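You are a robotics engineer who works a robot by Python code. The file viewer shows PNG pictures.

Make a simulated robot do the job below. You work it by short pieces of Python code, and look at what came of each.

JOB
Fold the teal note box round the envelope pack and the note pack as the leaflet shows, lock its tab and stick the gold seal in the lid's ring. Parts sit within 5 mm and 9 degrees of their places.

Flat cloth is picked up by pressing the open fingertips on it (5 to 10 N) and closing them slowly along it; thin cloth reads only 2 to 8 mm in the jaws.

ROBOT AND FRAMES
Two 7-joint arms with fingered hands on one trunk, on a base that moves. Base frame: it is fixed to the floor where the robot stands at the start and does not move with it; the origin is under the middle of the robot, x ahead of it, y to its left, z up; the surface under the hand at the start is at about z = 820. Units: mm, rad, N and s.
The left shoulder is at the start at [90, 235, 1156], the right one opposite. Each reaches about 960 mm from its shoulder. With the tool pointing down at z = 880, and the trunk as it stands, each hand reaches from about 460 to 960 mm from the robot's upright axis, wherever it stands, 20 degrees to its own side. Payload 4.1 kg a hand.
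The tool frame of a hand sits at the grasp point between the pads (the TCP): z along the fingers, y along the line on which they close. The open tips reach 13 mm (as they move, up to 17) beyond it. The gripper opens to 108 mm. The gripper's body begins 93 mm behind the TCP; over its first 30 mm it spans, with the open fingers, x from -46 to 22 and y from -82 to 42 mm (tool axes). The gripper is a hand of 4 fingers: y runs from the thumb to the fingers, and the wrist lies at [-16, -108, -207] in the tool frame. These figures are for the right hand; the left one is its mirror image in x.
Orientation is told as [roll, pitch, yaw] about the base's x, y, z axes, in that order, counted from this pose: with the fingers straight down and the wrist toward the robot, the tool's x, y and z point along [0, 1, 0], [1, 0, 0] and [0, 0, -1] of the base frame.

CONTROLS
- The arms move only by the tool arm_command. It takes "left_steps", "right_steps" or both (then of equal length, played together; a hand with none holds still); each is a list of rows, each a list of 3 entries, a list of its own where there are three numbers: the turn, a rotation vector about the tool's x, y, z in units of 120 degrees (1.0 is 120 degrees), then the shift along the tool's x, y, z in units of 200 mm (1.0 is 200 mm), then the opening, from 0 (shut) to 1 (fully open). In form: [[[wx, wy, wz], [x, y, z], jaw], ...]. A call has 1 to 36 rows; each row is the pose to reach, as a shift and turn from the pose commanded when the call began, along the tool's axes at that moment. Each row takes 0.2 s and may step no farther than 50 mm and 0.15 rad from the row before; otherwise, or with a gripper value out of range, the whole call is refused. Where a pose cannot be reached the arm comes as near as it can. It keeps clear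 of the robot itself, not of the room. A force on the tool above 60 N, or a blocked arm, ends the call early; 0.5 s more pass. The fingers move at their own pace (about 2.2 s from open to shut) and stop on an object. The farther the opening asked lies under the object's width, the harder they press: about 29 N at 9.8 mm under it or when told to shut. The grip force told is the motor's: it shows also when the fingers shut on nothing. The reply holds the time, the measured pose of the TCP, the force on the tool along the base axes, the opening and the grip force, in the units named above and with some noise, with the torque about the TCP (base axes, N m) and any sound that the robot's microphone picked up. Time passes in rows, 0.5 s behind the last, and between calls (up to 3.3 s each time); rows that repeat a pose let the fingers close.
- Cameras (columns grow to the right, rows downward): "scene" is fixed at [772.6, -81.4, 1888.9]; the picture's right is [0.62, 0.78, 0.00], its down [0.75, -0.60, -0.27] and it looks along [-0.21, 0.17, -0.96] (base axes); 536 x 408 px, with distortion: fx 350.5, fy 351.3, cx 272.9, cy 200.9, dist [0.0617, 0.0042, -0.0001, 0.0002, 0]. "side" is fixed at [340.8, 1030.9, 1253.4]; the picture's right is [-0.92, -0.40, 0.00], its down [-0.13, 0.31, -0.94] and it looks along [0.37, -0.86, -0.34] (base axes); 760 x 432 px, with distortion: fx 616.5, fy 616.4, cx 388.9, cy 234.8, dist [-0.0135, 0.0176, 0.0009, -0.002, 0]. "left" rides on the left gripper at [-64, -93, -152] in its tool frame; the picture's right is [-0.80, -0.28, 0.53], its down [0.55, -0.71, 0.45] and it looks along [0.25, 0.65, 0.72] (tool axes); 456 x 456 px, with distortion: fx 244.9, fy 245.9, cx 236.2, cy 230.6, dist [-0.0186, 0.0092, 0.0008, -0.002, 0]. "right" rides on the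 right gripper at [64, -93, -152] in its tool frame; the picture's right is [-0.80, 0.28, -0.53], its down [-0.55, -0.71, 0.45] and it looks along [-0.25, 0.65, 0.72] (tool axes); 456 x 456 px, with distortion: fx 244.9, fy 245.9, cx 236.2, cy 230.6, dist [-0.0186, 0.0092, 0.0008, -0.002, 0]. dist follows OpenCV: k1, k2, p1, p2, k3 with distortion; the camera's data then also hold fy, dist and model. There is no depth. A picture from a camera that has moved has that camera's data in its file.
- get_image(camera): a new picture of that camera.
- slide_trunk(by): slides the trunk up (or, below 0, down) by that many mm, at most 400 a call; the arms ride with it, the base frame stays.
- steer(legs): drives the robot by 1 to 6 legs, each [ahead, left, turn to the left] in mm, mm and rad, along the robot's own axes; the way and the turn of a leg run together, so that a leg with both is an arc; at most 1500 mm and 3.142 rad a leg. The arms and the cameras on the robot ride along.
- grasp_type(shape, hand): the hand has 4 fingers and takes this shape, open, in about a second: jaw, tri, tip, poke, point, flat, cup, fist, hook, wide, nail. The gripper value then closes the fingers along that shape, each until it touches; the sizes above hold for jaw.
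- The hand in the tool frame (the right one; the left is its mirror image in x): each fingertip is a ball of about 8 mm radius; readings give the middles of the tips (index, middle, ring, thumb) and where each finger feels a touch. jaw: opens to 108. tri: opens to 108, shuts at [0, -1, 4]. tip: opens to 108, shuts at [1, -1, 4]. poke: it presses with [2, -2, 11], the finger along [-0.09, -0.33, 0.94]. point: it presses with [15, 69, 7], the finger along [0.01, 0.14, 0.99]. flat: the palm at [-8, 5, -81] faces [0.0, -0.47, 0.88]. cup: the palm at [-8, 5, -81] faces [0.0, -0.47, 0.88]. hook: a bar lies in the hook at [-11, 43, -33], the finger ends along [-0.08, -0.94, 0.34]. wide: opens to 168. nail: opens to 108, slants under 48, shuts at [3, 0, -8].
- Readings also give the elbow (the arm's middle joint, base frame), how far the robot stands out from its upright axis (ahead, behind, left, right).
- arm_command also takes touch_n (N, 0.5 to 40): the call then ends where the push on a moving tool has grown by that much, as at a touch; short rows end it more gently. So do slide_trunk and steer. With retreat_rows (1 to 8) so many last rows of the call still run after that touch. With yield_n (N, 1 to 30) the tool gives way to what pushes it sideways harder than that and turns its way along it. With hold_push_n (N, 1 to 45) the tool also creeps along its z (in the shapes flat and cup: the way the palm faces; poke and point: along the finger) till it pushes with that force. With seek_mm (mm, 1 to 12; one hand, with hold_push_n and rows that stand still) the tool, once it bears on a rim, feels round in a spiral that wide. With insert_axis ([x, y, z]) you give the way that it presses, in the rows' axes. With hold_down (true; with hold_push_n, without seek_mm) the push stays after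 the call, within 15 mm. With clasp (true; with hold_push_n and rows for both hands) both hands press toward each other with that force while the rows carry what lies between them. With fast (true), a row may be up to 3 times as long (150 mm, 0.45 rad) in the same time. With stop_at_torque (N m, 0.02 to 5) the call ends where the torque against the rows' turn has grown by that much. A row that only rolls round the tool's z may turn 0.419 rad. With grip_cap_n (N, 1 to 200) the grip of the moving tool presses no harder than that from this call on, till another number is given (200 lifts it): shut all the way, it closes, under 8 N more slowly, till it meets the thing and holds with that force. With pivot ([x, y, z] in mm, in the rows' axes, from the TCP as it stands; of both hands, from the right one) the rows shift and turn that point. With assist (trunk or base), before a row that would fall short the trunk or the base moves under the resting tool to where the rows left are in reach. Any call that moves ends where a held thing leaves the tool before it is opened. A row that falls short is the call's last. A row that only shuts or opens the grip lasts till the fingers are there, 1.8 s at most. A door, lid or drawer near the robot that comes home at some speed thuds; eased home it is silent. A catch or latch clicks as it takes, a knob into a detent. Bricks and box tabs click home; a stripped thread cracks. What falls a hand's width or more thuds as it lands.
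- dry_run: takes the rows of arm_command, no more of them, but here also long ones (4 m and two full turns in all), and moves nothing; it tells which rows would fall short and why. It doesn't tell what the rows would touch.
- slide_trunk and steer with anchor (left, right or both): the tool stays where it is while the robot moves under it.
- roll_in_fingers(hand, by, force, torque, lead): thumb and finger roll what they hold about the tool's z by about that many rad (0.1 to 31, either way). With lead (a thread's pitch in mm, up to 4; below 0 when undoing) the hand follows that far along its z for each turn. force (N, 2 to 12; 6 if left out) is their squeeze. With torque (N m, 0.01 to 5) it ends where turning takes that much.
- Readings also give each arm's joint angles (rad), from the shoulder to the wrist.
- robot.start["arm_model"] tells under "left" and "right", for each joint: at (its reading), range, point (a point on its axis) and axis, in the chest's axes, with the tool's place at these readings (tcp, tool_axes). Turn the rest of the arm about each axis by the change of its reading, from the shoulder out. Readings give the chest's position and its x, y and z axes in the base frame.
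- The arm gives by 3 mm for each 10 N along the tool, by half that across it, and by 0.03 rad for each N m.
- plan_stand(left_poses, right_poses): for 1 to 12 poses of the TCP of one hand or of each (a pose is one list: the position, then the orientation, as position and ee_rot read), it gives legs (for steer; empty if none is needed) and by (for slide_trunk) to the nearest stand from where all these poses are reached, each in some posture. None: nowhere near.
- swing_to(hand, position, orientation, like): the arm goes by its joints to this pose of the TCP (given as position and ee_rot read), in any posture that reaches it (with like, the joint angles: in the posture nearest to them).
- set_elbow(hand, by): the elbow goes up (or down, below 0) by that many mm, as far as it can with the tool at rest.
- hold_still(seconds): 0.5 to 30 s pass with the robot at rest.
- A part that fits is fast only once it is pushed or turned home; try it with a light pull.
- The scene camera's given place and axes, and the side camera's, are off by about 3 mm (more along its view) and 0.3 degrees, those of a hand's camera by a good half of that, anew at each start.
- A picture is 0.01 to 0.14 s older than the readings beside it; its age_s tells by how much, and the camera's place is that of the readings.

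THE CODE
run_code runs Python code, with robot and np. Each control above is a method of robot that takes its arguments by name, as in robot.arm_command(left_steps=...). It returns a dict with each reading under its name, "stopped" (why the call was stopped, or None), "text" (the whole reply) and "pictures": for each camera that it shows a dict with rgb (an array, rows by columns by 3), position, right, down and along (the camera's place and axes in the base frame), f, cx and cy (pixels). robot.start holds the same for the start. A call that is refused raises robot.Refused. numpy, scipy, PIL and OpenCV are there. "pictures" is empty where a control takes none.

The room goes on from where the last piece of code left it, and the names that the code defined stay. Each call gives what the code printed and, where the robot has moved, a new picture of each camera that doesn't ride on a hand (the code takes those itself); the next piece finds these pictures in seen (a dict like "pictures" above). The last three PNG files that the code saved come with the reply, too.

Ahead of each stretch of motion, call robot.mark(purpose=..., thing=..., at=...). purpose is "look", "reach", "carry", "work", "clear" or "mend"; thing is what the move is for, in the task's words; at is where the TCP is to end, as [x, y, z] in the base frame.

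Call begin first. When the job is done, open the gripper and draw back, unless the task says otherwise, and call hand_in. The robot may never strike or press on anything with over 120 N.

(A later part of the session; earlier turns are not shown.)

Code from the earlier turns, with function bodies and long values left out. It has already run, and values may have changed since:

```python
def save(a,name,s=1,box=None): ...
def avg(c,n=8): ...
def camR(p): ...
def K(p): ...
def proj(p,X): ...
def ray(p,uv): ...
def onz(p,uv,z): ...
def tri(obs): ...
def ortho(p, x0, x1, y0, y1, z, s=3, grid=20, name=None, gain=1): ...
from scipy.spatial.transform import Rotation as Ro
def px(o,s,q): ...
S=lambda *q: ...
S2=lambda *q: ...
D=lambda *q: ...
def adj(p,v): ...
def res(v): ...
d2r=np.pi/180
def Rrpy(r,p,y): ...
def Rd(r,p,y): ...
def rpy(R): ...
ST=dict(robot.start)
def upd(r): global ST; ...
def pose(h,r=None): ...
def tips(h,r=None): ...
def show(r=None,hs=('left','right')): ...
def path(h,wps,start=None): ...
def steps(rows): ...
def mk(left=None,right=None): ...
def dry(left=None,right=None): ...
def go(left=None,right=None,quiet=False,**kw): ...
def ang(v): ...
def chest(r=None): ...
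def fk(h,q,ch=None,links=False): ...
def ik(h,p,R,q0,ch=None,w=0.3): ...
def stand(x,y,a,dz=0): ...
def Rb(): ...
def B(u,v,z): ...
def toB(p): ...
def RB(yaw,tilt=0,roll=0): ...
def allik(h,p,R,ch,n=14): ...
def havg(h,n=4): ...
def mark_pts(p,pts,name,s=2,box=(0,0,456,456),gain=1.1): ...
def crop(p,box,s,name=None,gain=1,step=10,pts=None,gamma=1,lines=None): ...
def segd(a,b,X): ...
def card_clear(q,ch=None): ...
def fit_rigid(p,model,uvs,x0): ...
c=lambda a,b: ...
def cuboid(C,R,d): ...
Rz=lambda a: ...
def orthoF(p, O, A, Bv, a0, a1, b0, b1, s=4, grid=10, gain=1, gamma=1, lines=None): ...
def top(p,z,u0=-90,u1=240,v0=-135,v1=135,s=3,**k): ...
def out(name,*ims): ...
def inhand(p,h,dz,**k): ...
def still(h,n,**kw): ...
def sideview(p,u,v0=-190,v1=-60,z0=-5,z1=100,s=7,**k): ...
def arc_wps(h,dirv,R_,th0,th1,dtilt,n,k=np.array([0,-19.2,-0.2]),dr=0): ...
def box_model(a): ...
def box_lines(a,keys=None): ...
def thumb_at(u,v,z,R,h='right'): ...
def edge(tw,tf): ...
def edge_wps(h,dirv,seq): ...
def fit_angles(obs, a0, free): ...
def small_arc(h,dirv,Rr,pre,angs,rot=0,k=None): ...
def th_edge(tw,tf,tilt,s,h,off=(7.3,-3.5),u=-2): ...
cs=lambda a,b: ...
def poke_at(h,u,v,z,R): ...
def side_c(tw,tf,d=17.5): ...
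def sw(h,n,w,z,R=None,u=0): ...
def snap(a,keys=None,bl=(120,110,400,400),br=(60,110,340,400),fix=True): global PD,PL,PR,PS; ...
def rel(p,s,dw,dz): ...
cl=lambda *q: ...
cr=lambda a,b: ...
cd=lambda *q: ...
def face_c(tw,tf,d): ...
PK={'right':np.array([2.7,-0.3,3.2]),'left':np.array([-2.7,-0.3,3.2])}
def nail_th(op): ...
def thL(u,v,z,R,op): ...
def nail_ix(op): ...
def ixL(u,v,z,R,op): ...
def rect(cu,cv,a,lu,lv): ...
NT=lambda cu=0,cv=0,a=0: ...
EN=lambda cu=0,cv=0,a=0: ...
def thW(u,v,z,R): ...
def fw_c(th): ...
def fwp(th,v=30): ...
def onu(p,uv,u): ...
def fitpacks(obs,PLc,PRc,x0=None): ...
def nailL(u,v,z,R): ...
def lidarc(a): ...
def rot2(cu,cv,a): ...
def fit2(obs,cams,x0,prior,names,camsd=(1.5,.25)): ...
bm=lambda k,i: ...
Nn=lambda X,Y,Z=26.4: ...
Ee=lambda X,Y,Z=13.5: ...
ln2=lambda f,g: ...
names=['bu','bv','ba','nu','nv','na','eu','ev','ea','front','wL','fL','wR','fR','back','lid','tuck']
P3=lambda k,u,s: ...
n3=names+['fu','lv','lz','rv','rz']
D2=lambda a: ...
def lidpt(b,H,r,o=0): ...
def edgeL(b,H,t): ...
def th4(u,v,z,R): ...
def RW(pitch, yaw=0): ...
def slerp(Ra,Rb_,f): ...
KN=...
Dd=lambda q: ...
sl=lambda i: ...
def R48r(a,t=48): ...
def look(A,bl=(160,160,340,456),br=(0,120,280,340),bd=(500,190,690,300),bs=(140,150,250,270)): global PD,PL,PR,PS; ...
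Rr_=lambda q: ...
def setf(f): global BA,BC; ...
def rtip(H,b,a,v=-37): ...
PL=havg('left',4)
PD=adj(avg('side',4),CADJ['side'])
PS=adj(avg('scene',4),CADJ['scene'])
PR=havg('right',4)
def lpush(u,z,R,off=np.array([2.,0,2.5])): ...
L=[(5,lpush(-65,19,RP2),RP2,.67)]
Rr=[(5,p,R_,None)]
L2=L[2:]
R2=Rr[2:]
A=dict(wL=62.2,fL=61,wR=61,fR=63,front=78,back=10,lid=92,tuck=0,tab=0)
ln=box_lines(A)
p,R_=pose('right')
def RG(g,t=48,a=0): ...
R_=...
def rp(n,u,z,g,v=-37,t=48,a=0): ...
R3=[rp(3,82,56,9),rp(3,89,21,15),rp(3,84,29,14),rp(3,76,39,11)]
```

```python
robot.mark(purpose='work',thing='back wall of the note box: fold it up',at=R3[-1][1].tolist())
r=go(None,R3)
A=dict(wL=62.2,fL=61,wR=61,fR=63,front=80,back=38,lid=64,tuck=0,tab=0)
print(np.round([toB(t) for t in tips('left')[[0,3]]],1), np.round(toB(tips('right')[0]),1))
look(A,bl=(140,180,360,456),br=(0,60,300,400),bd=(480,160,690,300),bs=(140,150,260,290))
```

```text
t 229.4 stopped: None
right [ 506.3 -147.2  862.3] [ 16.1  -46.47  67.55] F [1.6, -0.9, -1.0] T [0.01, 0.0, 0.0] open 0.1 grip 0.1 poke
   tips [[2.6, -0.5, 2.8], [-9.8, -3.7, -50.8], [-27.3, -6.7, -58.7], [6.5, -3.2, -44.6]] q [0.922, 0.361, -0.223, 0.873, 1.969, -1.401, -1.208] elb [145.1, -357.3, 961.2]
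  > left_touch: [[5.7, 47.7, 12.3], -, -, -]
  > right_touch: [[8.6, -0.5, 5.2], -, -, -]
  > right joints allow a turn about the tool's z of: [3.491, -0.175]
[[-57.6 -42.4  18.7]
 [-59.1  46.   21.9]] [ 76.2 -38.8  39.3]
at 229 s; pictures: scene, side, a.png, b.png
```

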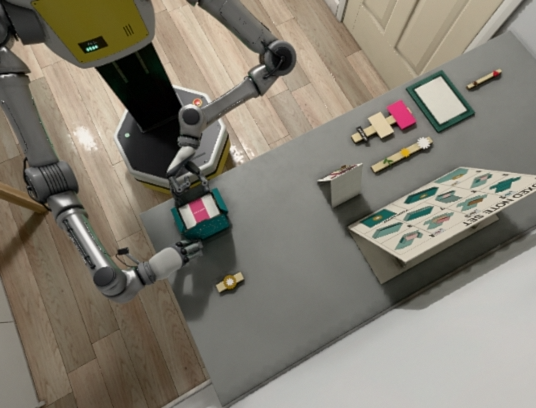

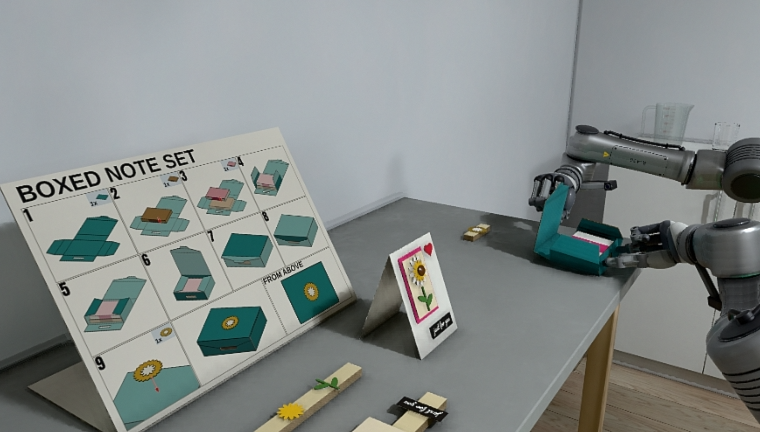

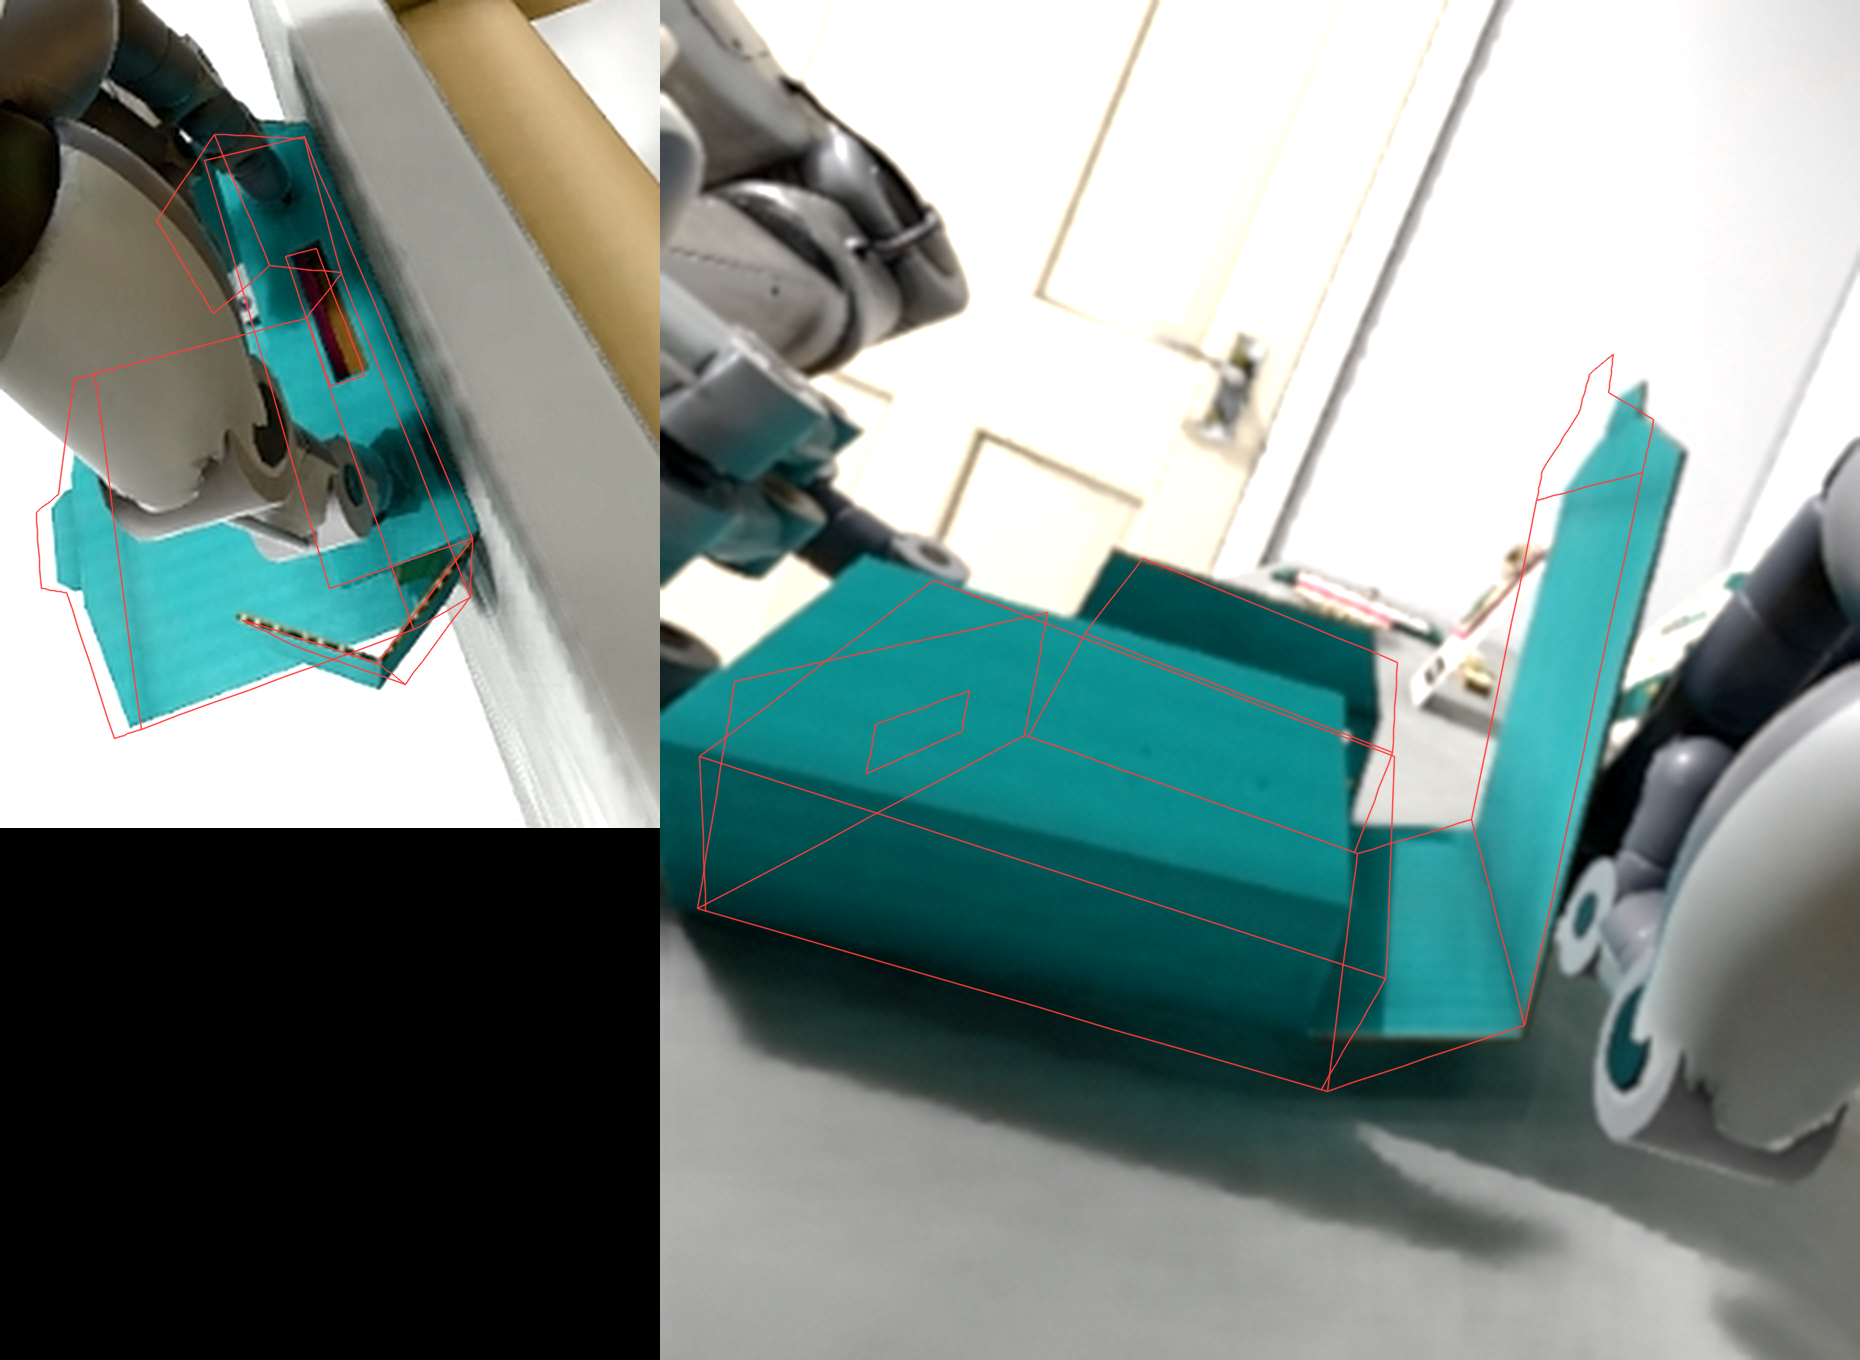

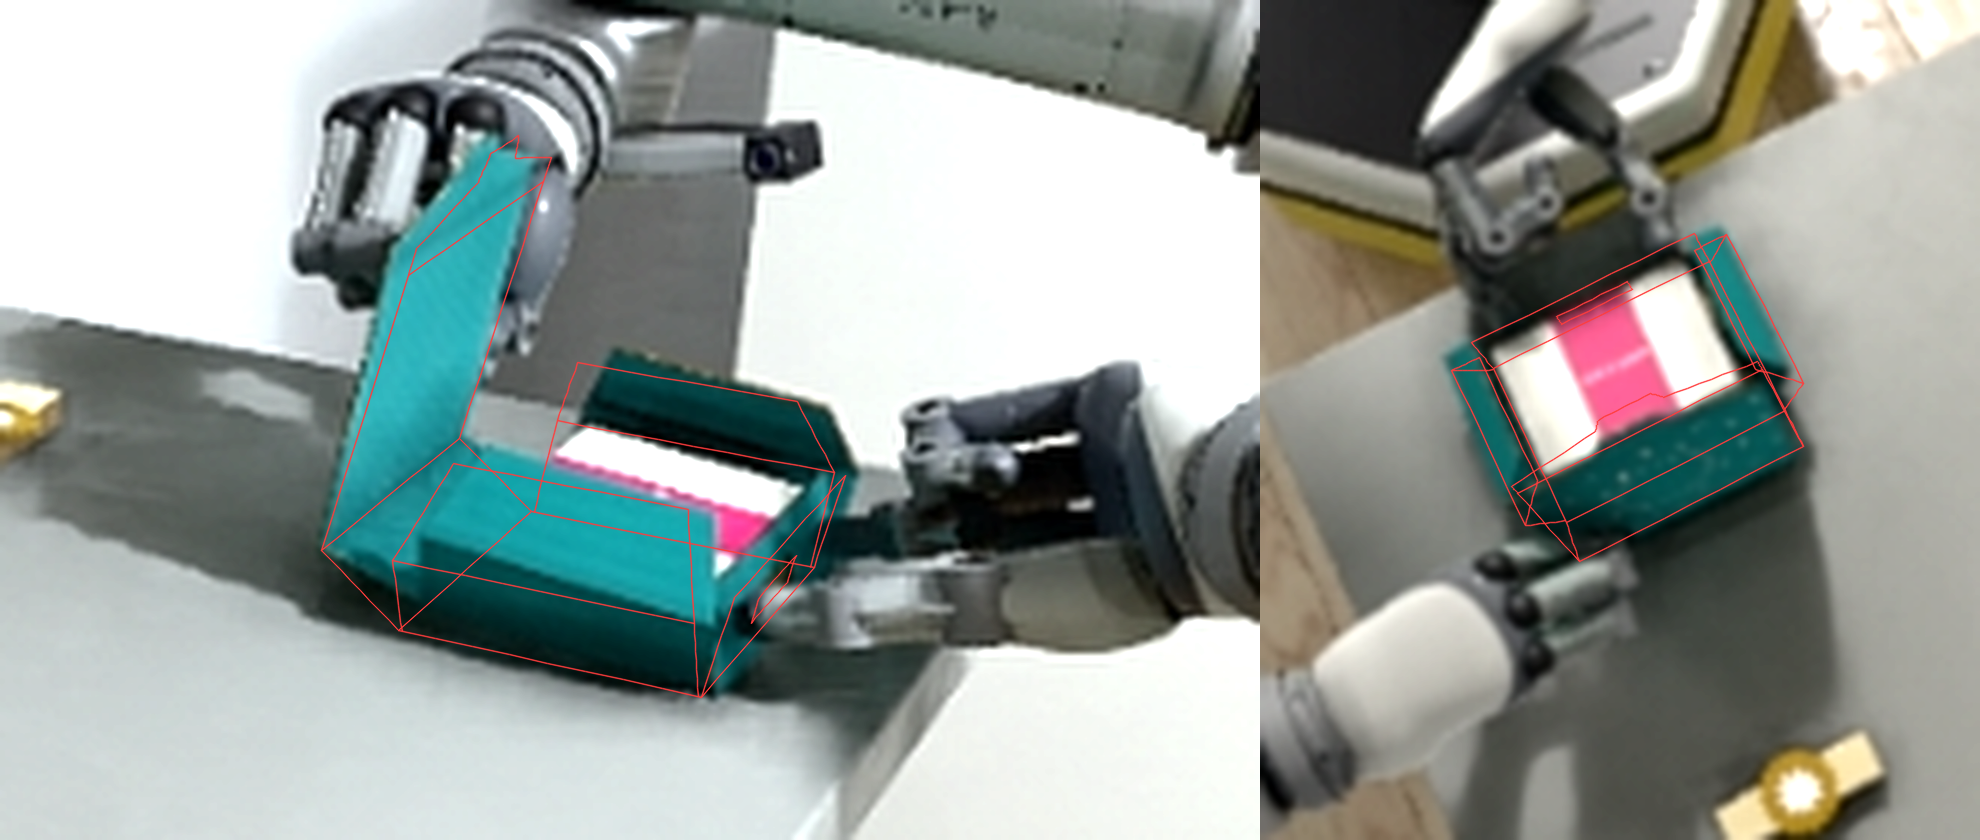

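```python
def fmean(n=24):
    o={'left':[],'right':[]}
    for i in range(n):
        r=robot.get_image(camera='scene')
        for h in o: o[h].append(np.r_[r[h+'_ft_force'],r[h+'_torque']])
    for h in o: a=np.array(o[h]); print(h,'F(box)',np.round(a[:,:3].mean(0)@Rb(),2),'+-',np.round(a[:,:3].std(0),2),'T',np.round(a[:,3:].mean(0)@Rb(),3), r['time_s'])
try: fmean()
except Exception as e: print('err',e)
def tilt_lines(A,tau,du=0,dv=0):
    Rt=Ro.from_rotvec([0,-tau*d2r,0]).as_matrix(); o=np.array([-46,0,-1.])
    return [np.array([B(*(Rt@(q-o)+o+[du,dv,0])) for q in v]) for k,v in box_model(A).items()]
A=dict(wL=62.2,fL=61,wR=61,fR=63,front=88,back=14,lid=80,tuck=0,tab=0); ln=tilt_lines(A,6,-2.5)
out('a.png',crop(PR,(0,140,280,350),6,None,1.9,10,gamma=.85,lines=ln))
out('b.png',crop(PD,(520,170,630,285),8,None,1.9,10),crop(PD,(520,170,630,285),8,None,1.9,10,lines=ln))
out('c.png',crop(PL,(150,210,310,430),5,None,1.6,10,gamma=.85,lines=ln),crop(PS,(165,180,240,250),12,None,1.3,10,lines=ln))
```

```text
err 'left_ft_force'
at 229 s; pictures: a.png, b.png, c.png
```

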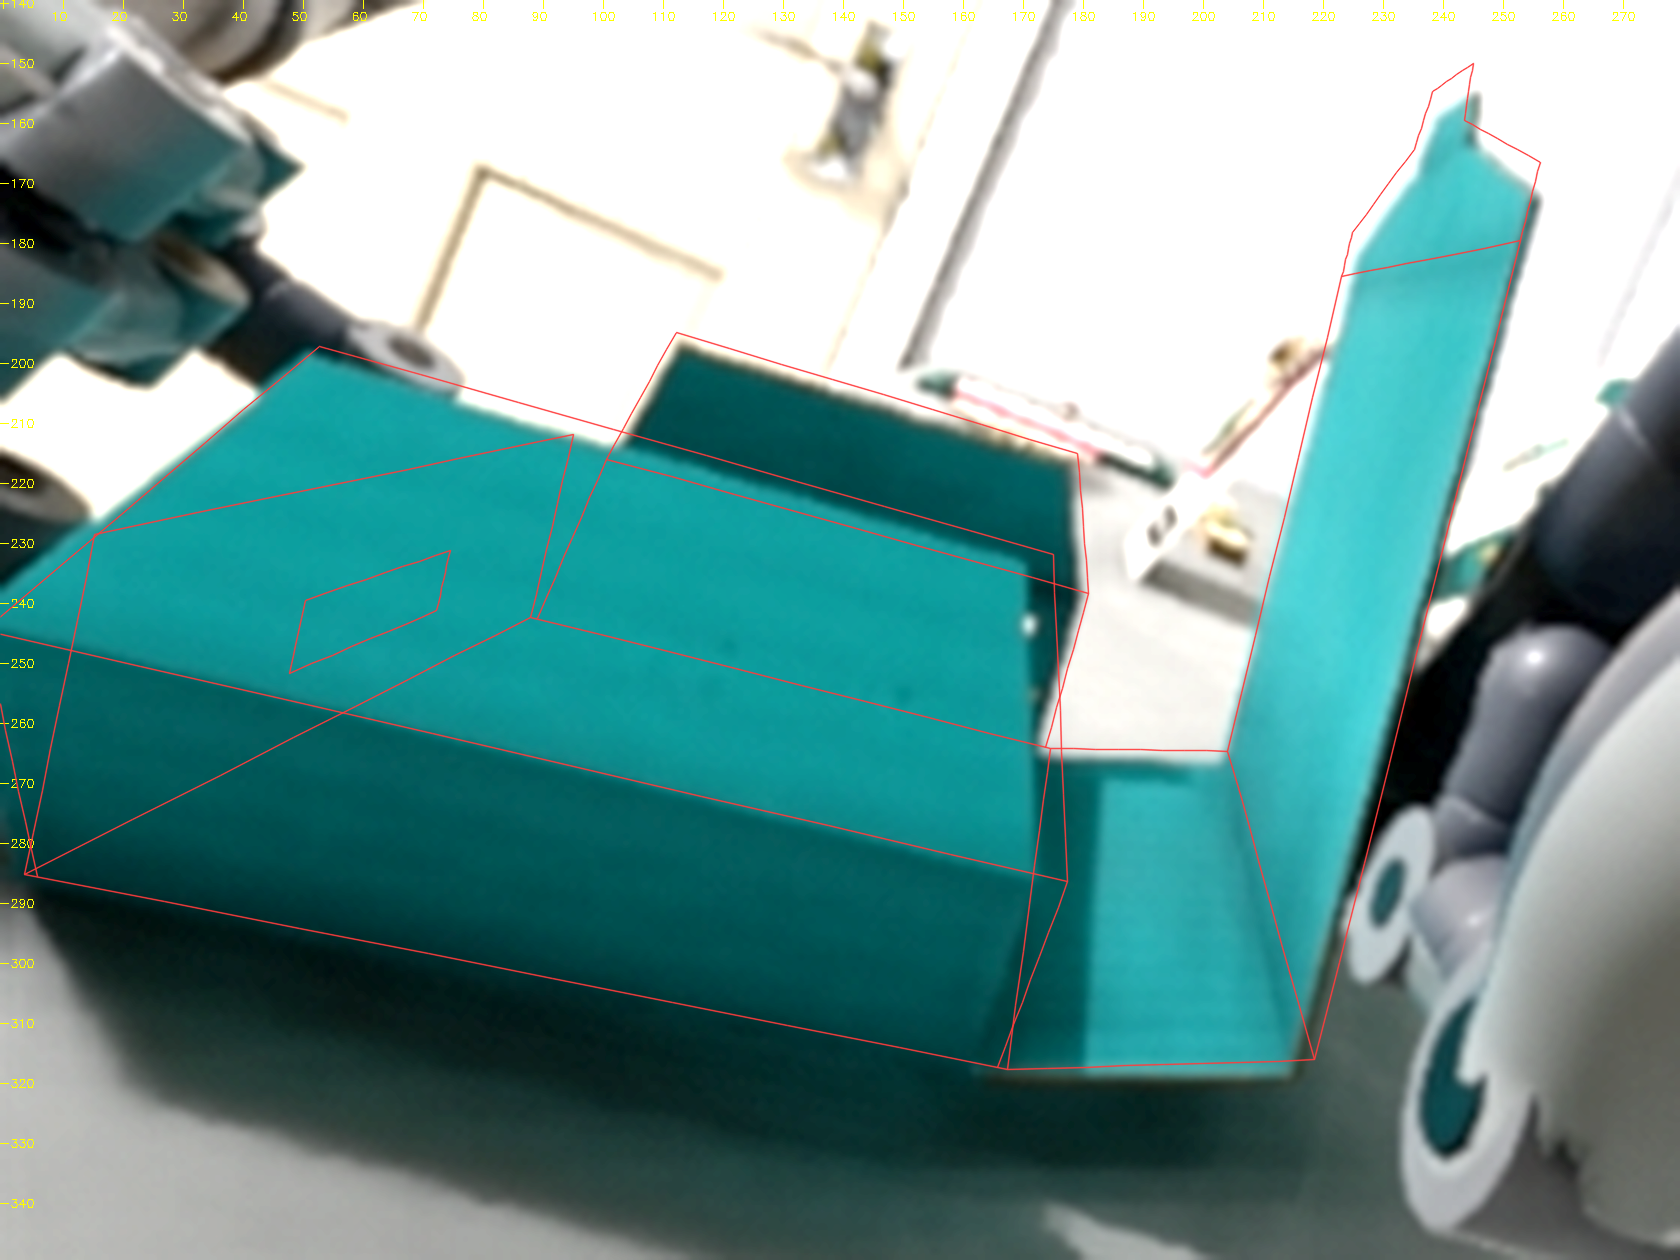

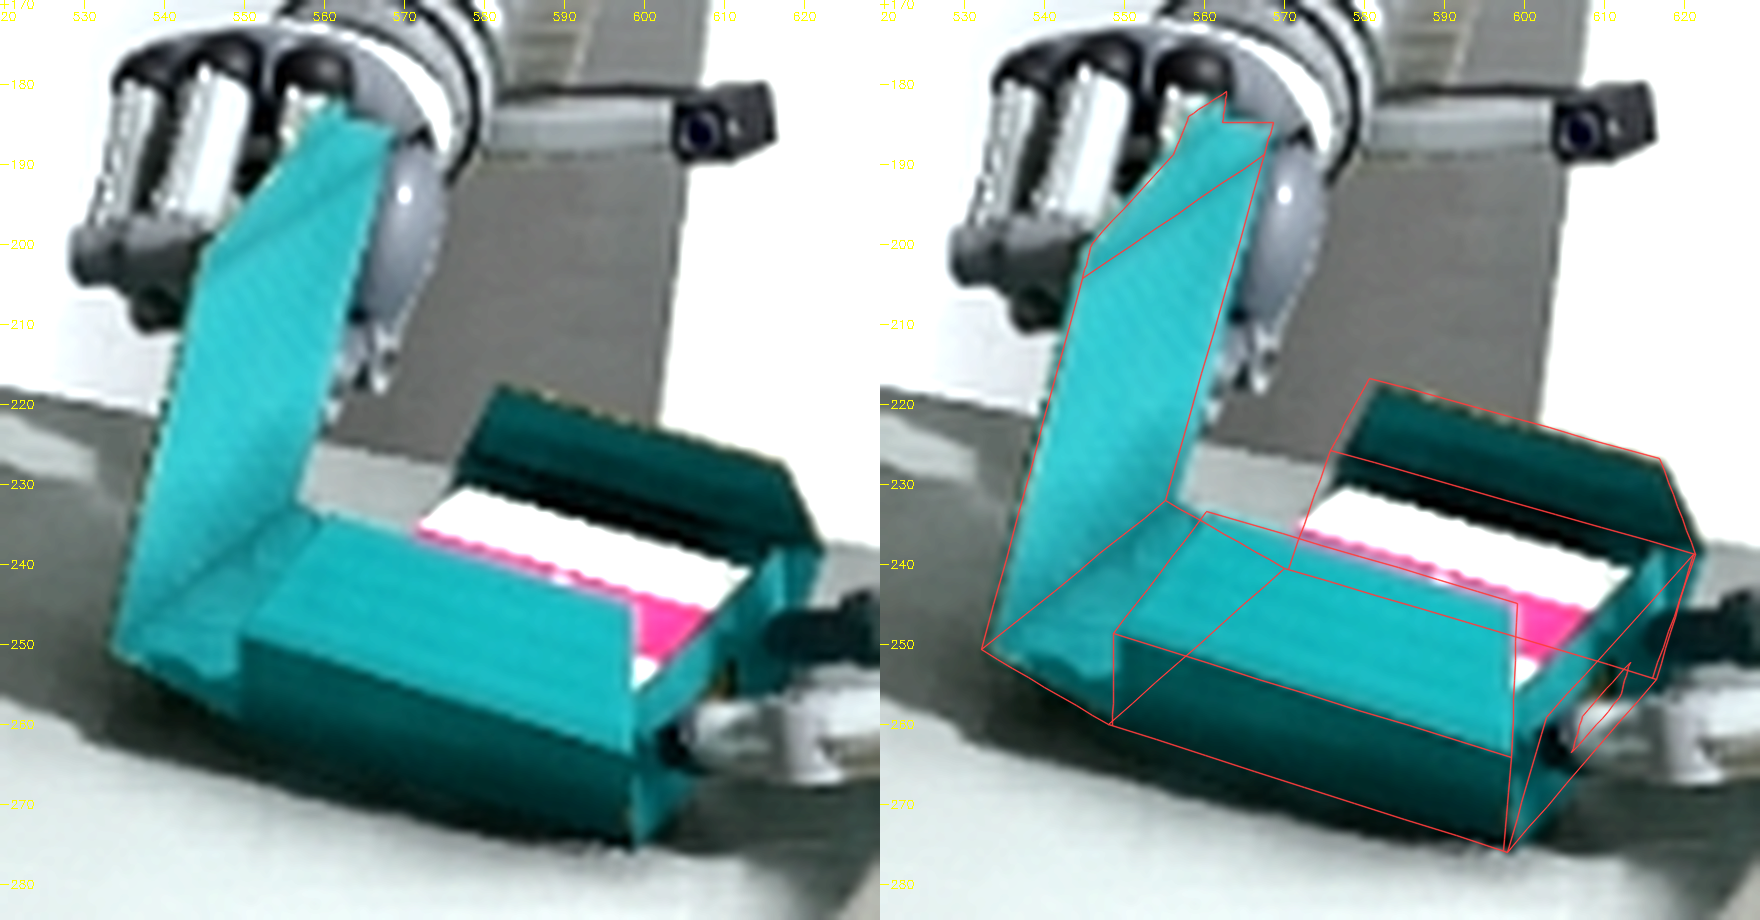

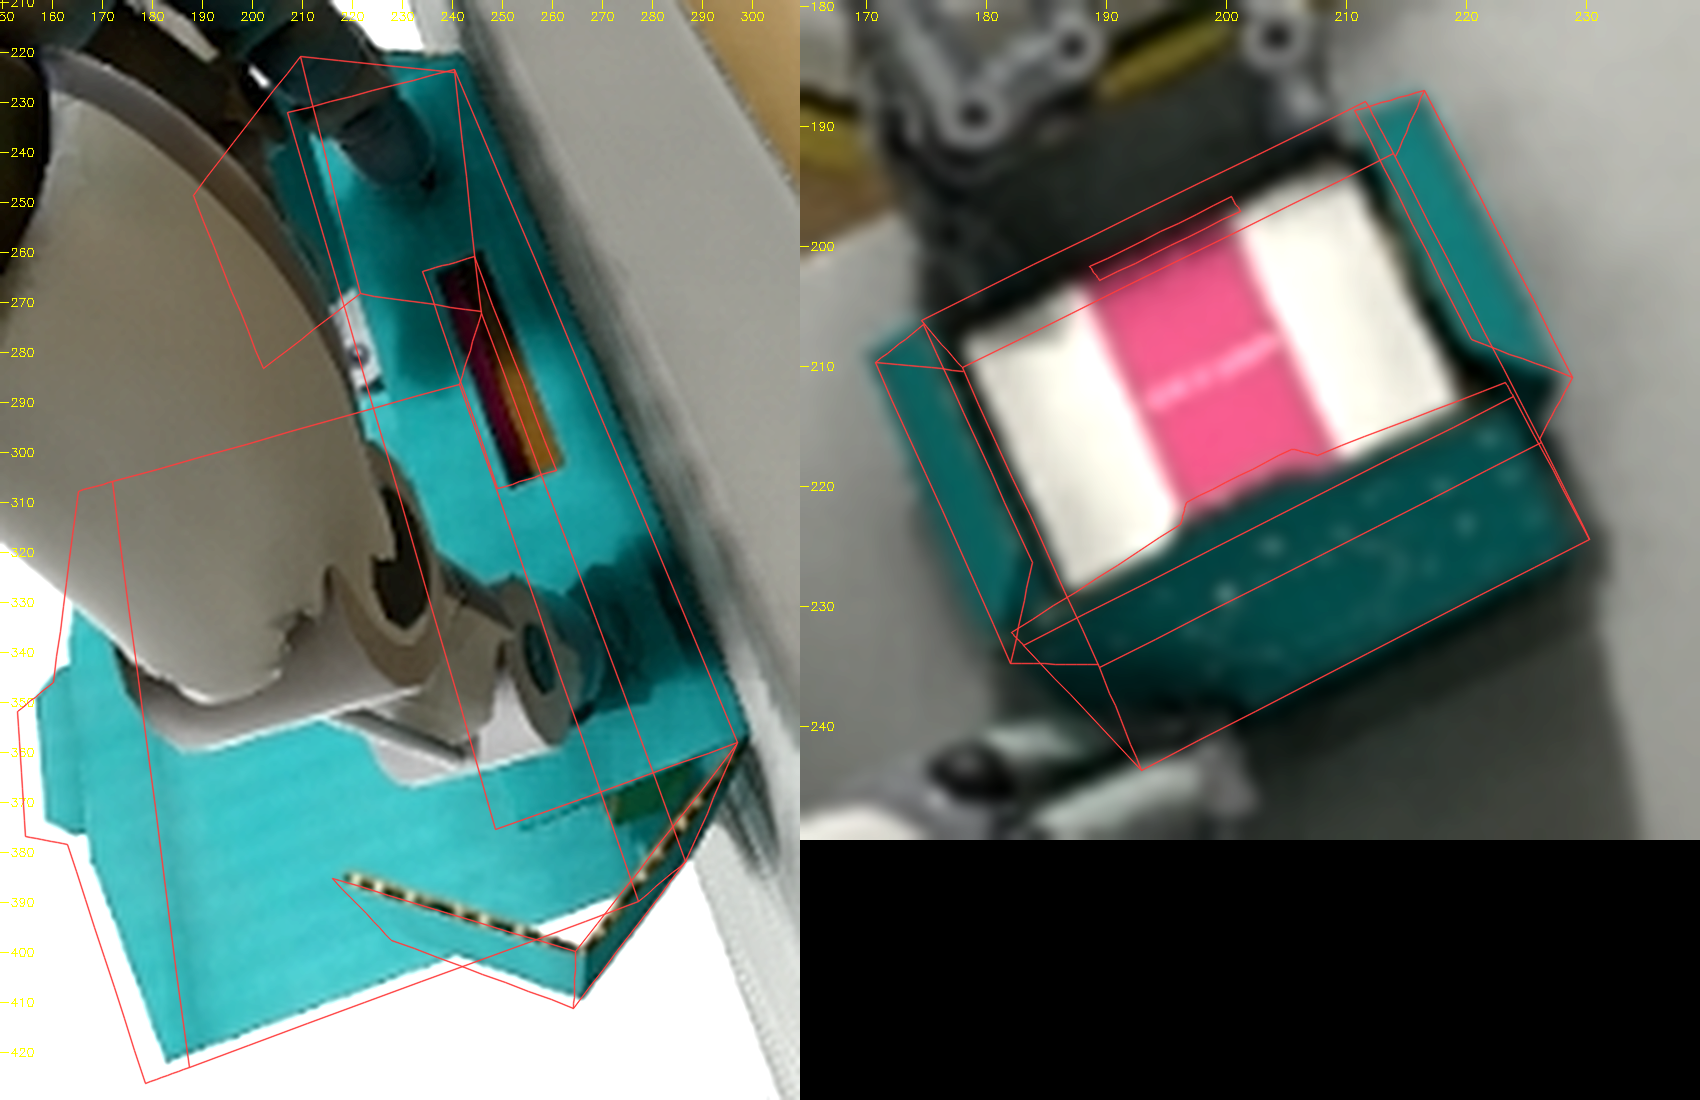

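```python
def RG2(g,yaw=0,t=48): return Ro.from_euler('z',yaw*d2r).as_matrix()@RG(g,t)
def rp(n,u,z,g,v=-37,yaw=0,t=48): R_=RG2(g,yaw,t); return (n,poke_at('right',u,v,z,R_),R_,None)
RH=RW(60,0); offH=np.array([0.3,0,-8.3])
def lh(n,u,v,z,R,j,off=offH): return (n,B(u,v,z)-R@off,R,j)
L4=[lh(3,-66,1,20,RW(68,1.5),.67,np.array([3,0,3])),lh(3,-78,-2,42,RW(65,1),.5,np.array([2,0,2])),lh(4,-35,-9,50,RW(61,0),.3),lh(3,-12,-10,40,RH,.3)]
R4=[rp(3,85,25,14,-35,1),rp(4,87,18,15,-29,6)]
dry(L4,R4)
for w in [rp(1,83,22,15,-28,7),rp(1,70,31,8,-28,7),rp(1,52,29,0,-28,7)]:
    q,e=ik('right',w[1],w[2],np.array(ST['right_joint angles'])); print(np.round(q,2),np.round(e,2))
```

```text
{'left_steps': (13, array([17.67,  0.02])), 'right_steps': (13, array([7.17, 0.03]))}
right hand would fall short: row 5, 6, 7, 8, 9, 10, 11, 12, 13 (row 5: the arm is stretched; short by 5.0 mm and 0.035 rad; the last pose is in reach with the trunk moved by -100.0 mm; with assist the robot looks for a place from which the rows are in reach)
left fingertips at the last pose, as now bent (base frame): [[425.0, -146.0, 855.0], [391.0, -91.0, 891.0], [392.0, -88.0, 910.0], [441.0, -60.0, 860.0]]
right fingertips at the last pose, as now bent (base frame): [[515.0, -137.0, 841.0], [532.0, -181.0, 869.0], [550.0, -190.0, 868.0], [517.0, -174.0, 870.0]]
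[ 1.14  0.21  0.17  0.36  1.57 -1.65 -1.41] 14.6
[ 1.13  0.26 -0.08  0.4   1.83 -1.64 -1.5 ] 0.01
[ 0.91  0.34 -0.22  0.86  1.97 -1.5  -1.43] 0.0
at 229 s; pictures: scene, side
```

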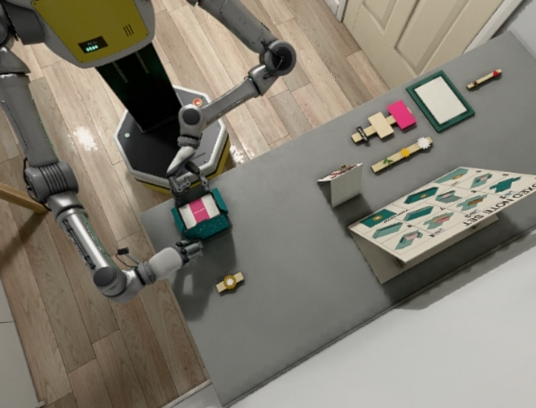

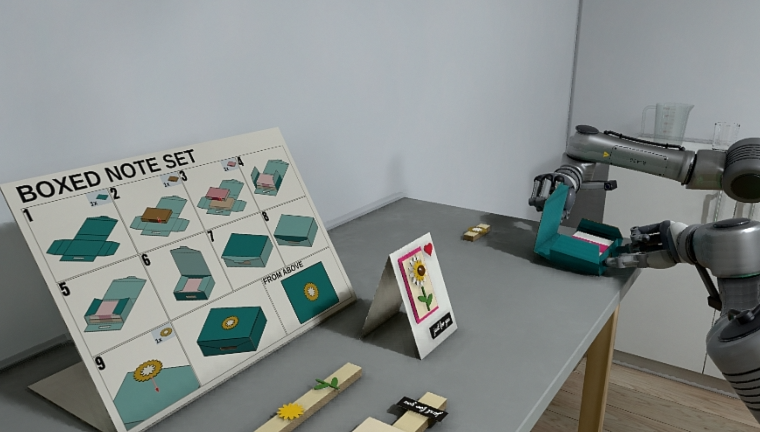

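```python
R4=[rp(3,88,28,14,-36,-2),rp(3,99,23,16,-34,-7),rp(4,99,21,16,-33,-7),rp(3,97,19,16,-33,-6)]
L4=[lh(3,-60,1,20,RW(68,1.5),.67,np.array([3,0,3])),lh(2,-69,0,24,RW(67,1.2),.62,np.array([3,0,3])),lh(3,-76,-3,44,RW(64,1),.45,np.array([2,0,1])),lh(3,-38,-9,50,RW(61,0),.3),lh(3,-12,-10,40,RH,.3)]
dry(L4,R4)
for w in R4+[rp(1,83,20,15,-33,0),rp(1,70,31,8,-30,4),rp(1,52,29,0,-28,7)]:
    q,e=ik('right',w[1],w[2],np.array(ST['right_joint angles'])); print(np.round(q,2),np.round(e,2))
```

```text
{'left_steps': (14, array([20.24,  0.02])), 'right_steps': (14, array([6.59, 0.04]))}
every row is in reach
left fingertips at the last pose, as now bent (base frame): [[425.0, -146.0, 855.0], [391.0, -91.0, 891.0], [392.0, -88.0, 910.0], [441.0, -60.0, 860.0]]
right fingertips at the last pose, as now bent (base frame): [[524.0, -142.0, 842.0], [532.0, -189.0, 870.0], [548.0, -202.0, 868.0], [519.0, -179.0, 870.0]]
[ 1.    0.32 -0.2   0.65  1.96 -1.43 -1.28] 0.0
[ 0.96  0.33 -0.2   0.72  1.95 -1.33 -1.21] 0.0
[ 0.96  0.32 -0.2   0.71  1.95 -1.33 -1.22] 0.0
[ 0.98  0.32 -0.2   0.67  1.95 -1.36 -1.24] 0.0
[ 1.07  0.29 -0.16  0.48  1.93 -1.51 -1.35] 0.0
[ 1.    0.32 -0.21  0.69  1.96 -1.51 -1.37] 0.0
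[ 0.91  0.34 -0.22  0.86  1.97 -1.5  -1.43] 0.0
at 229 s; pictures: scene, side
```

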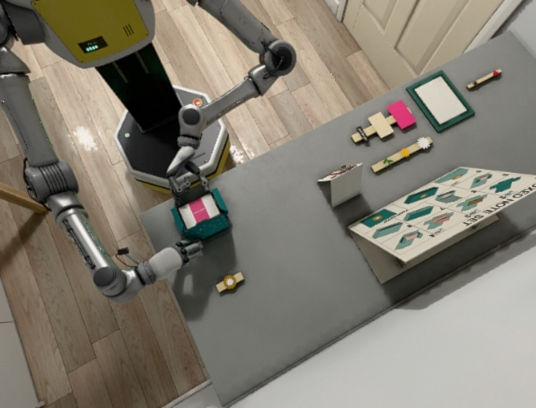

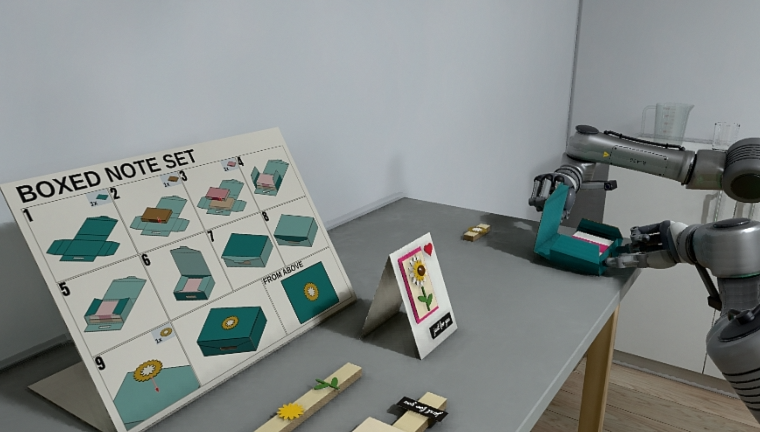

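```python
robot.mark(purpose='reach',thing='note pack: hold the box floor down through the packs',at=L4[-1][1].tolist())
r=go(L4,R4)
A=dict(wL=62.2,fL=61,wR=61,fR=63,front=68,back=2,lid=68,tuck=0,tab=0)
print(np.round([toB(t) for t in tips('left')[[0,3]]],1), np.round(toB(tips('right')[0]),1))
look(A,bl=(140,120,360,456),br=(0,60,300,400),bd=(480,160,690,300),bs=(140,150,260,290))
```

```text
t 233.3 stopped: None
left [ 428.4 -101.2  856. ] [ 60.05   0.   -99.81] F [-0.1, -0.7, -0.2] T [0.03, -0.01, 0.0] open 31.7 grip 0.2 nail
   tips [[-1.2, 24.3, -7.2], [10.2, -3.9, -51.1], [27.1, -7.6, -59.2], [-0.2, -23.5, -8.7]] q [0.897, 0.7, -1.347, 1.981, -0.099, -0.763, 0.073] elb [236.4, 371.1, 978.6]
right [ 528.9 -145.2  842.5] [ 23.15 -45.55  56.95] F [0.5, 0.0, 0.3] T [0.0, 0.02, 0.03] open 0.1 grip 0.0 poke
   tips [[1.8, 0.3, 2.5], [-9.8, -3.7, -50.8], [-27.3, -6.7, -58.7], [6.5, -3.2, -44.6]] q [0.951, 0.325, -0.204, 0.747, 1.948, -1.346, -1.201] elb [155.4, -341.0, 964.3]
  > left joints allow a turn about the tool's z of: [2.793, -1.396]
  > right joints allow a turn about the tool's z of: [3.316, 0.0]
[[-12.3 -33.6  37.3]
 [-13.5  14.2  38.9]] [ 99.2 -32.3  20.3]
at 233 s; pictures: scene, side, a.png, b.png
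```

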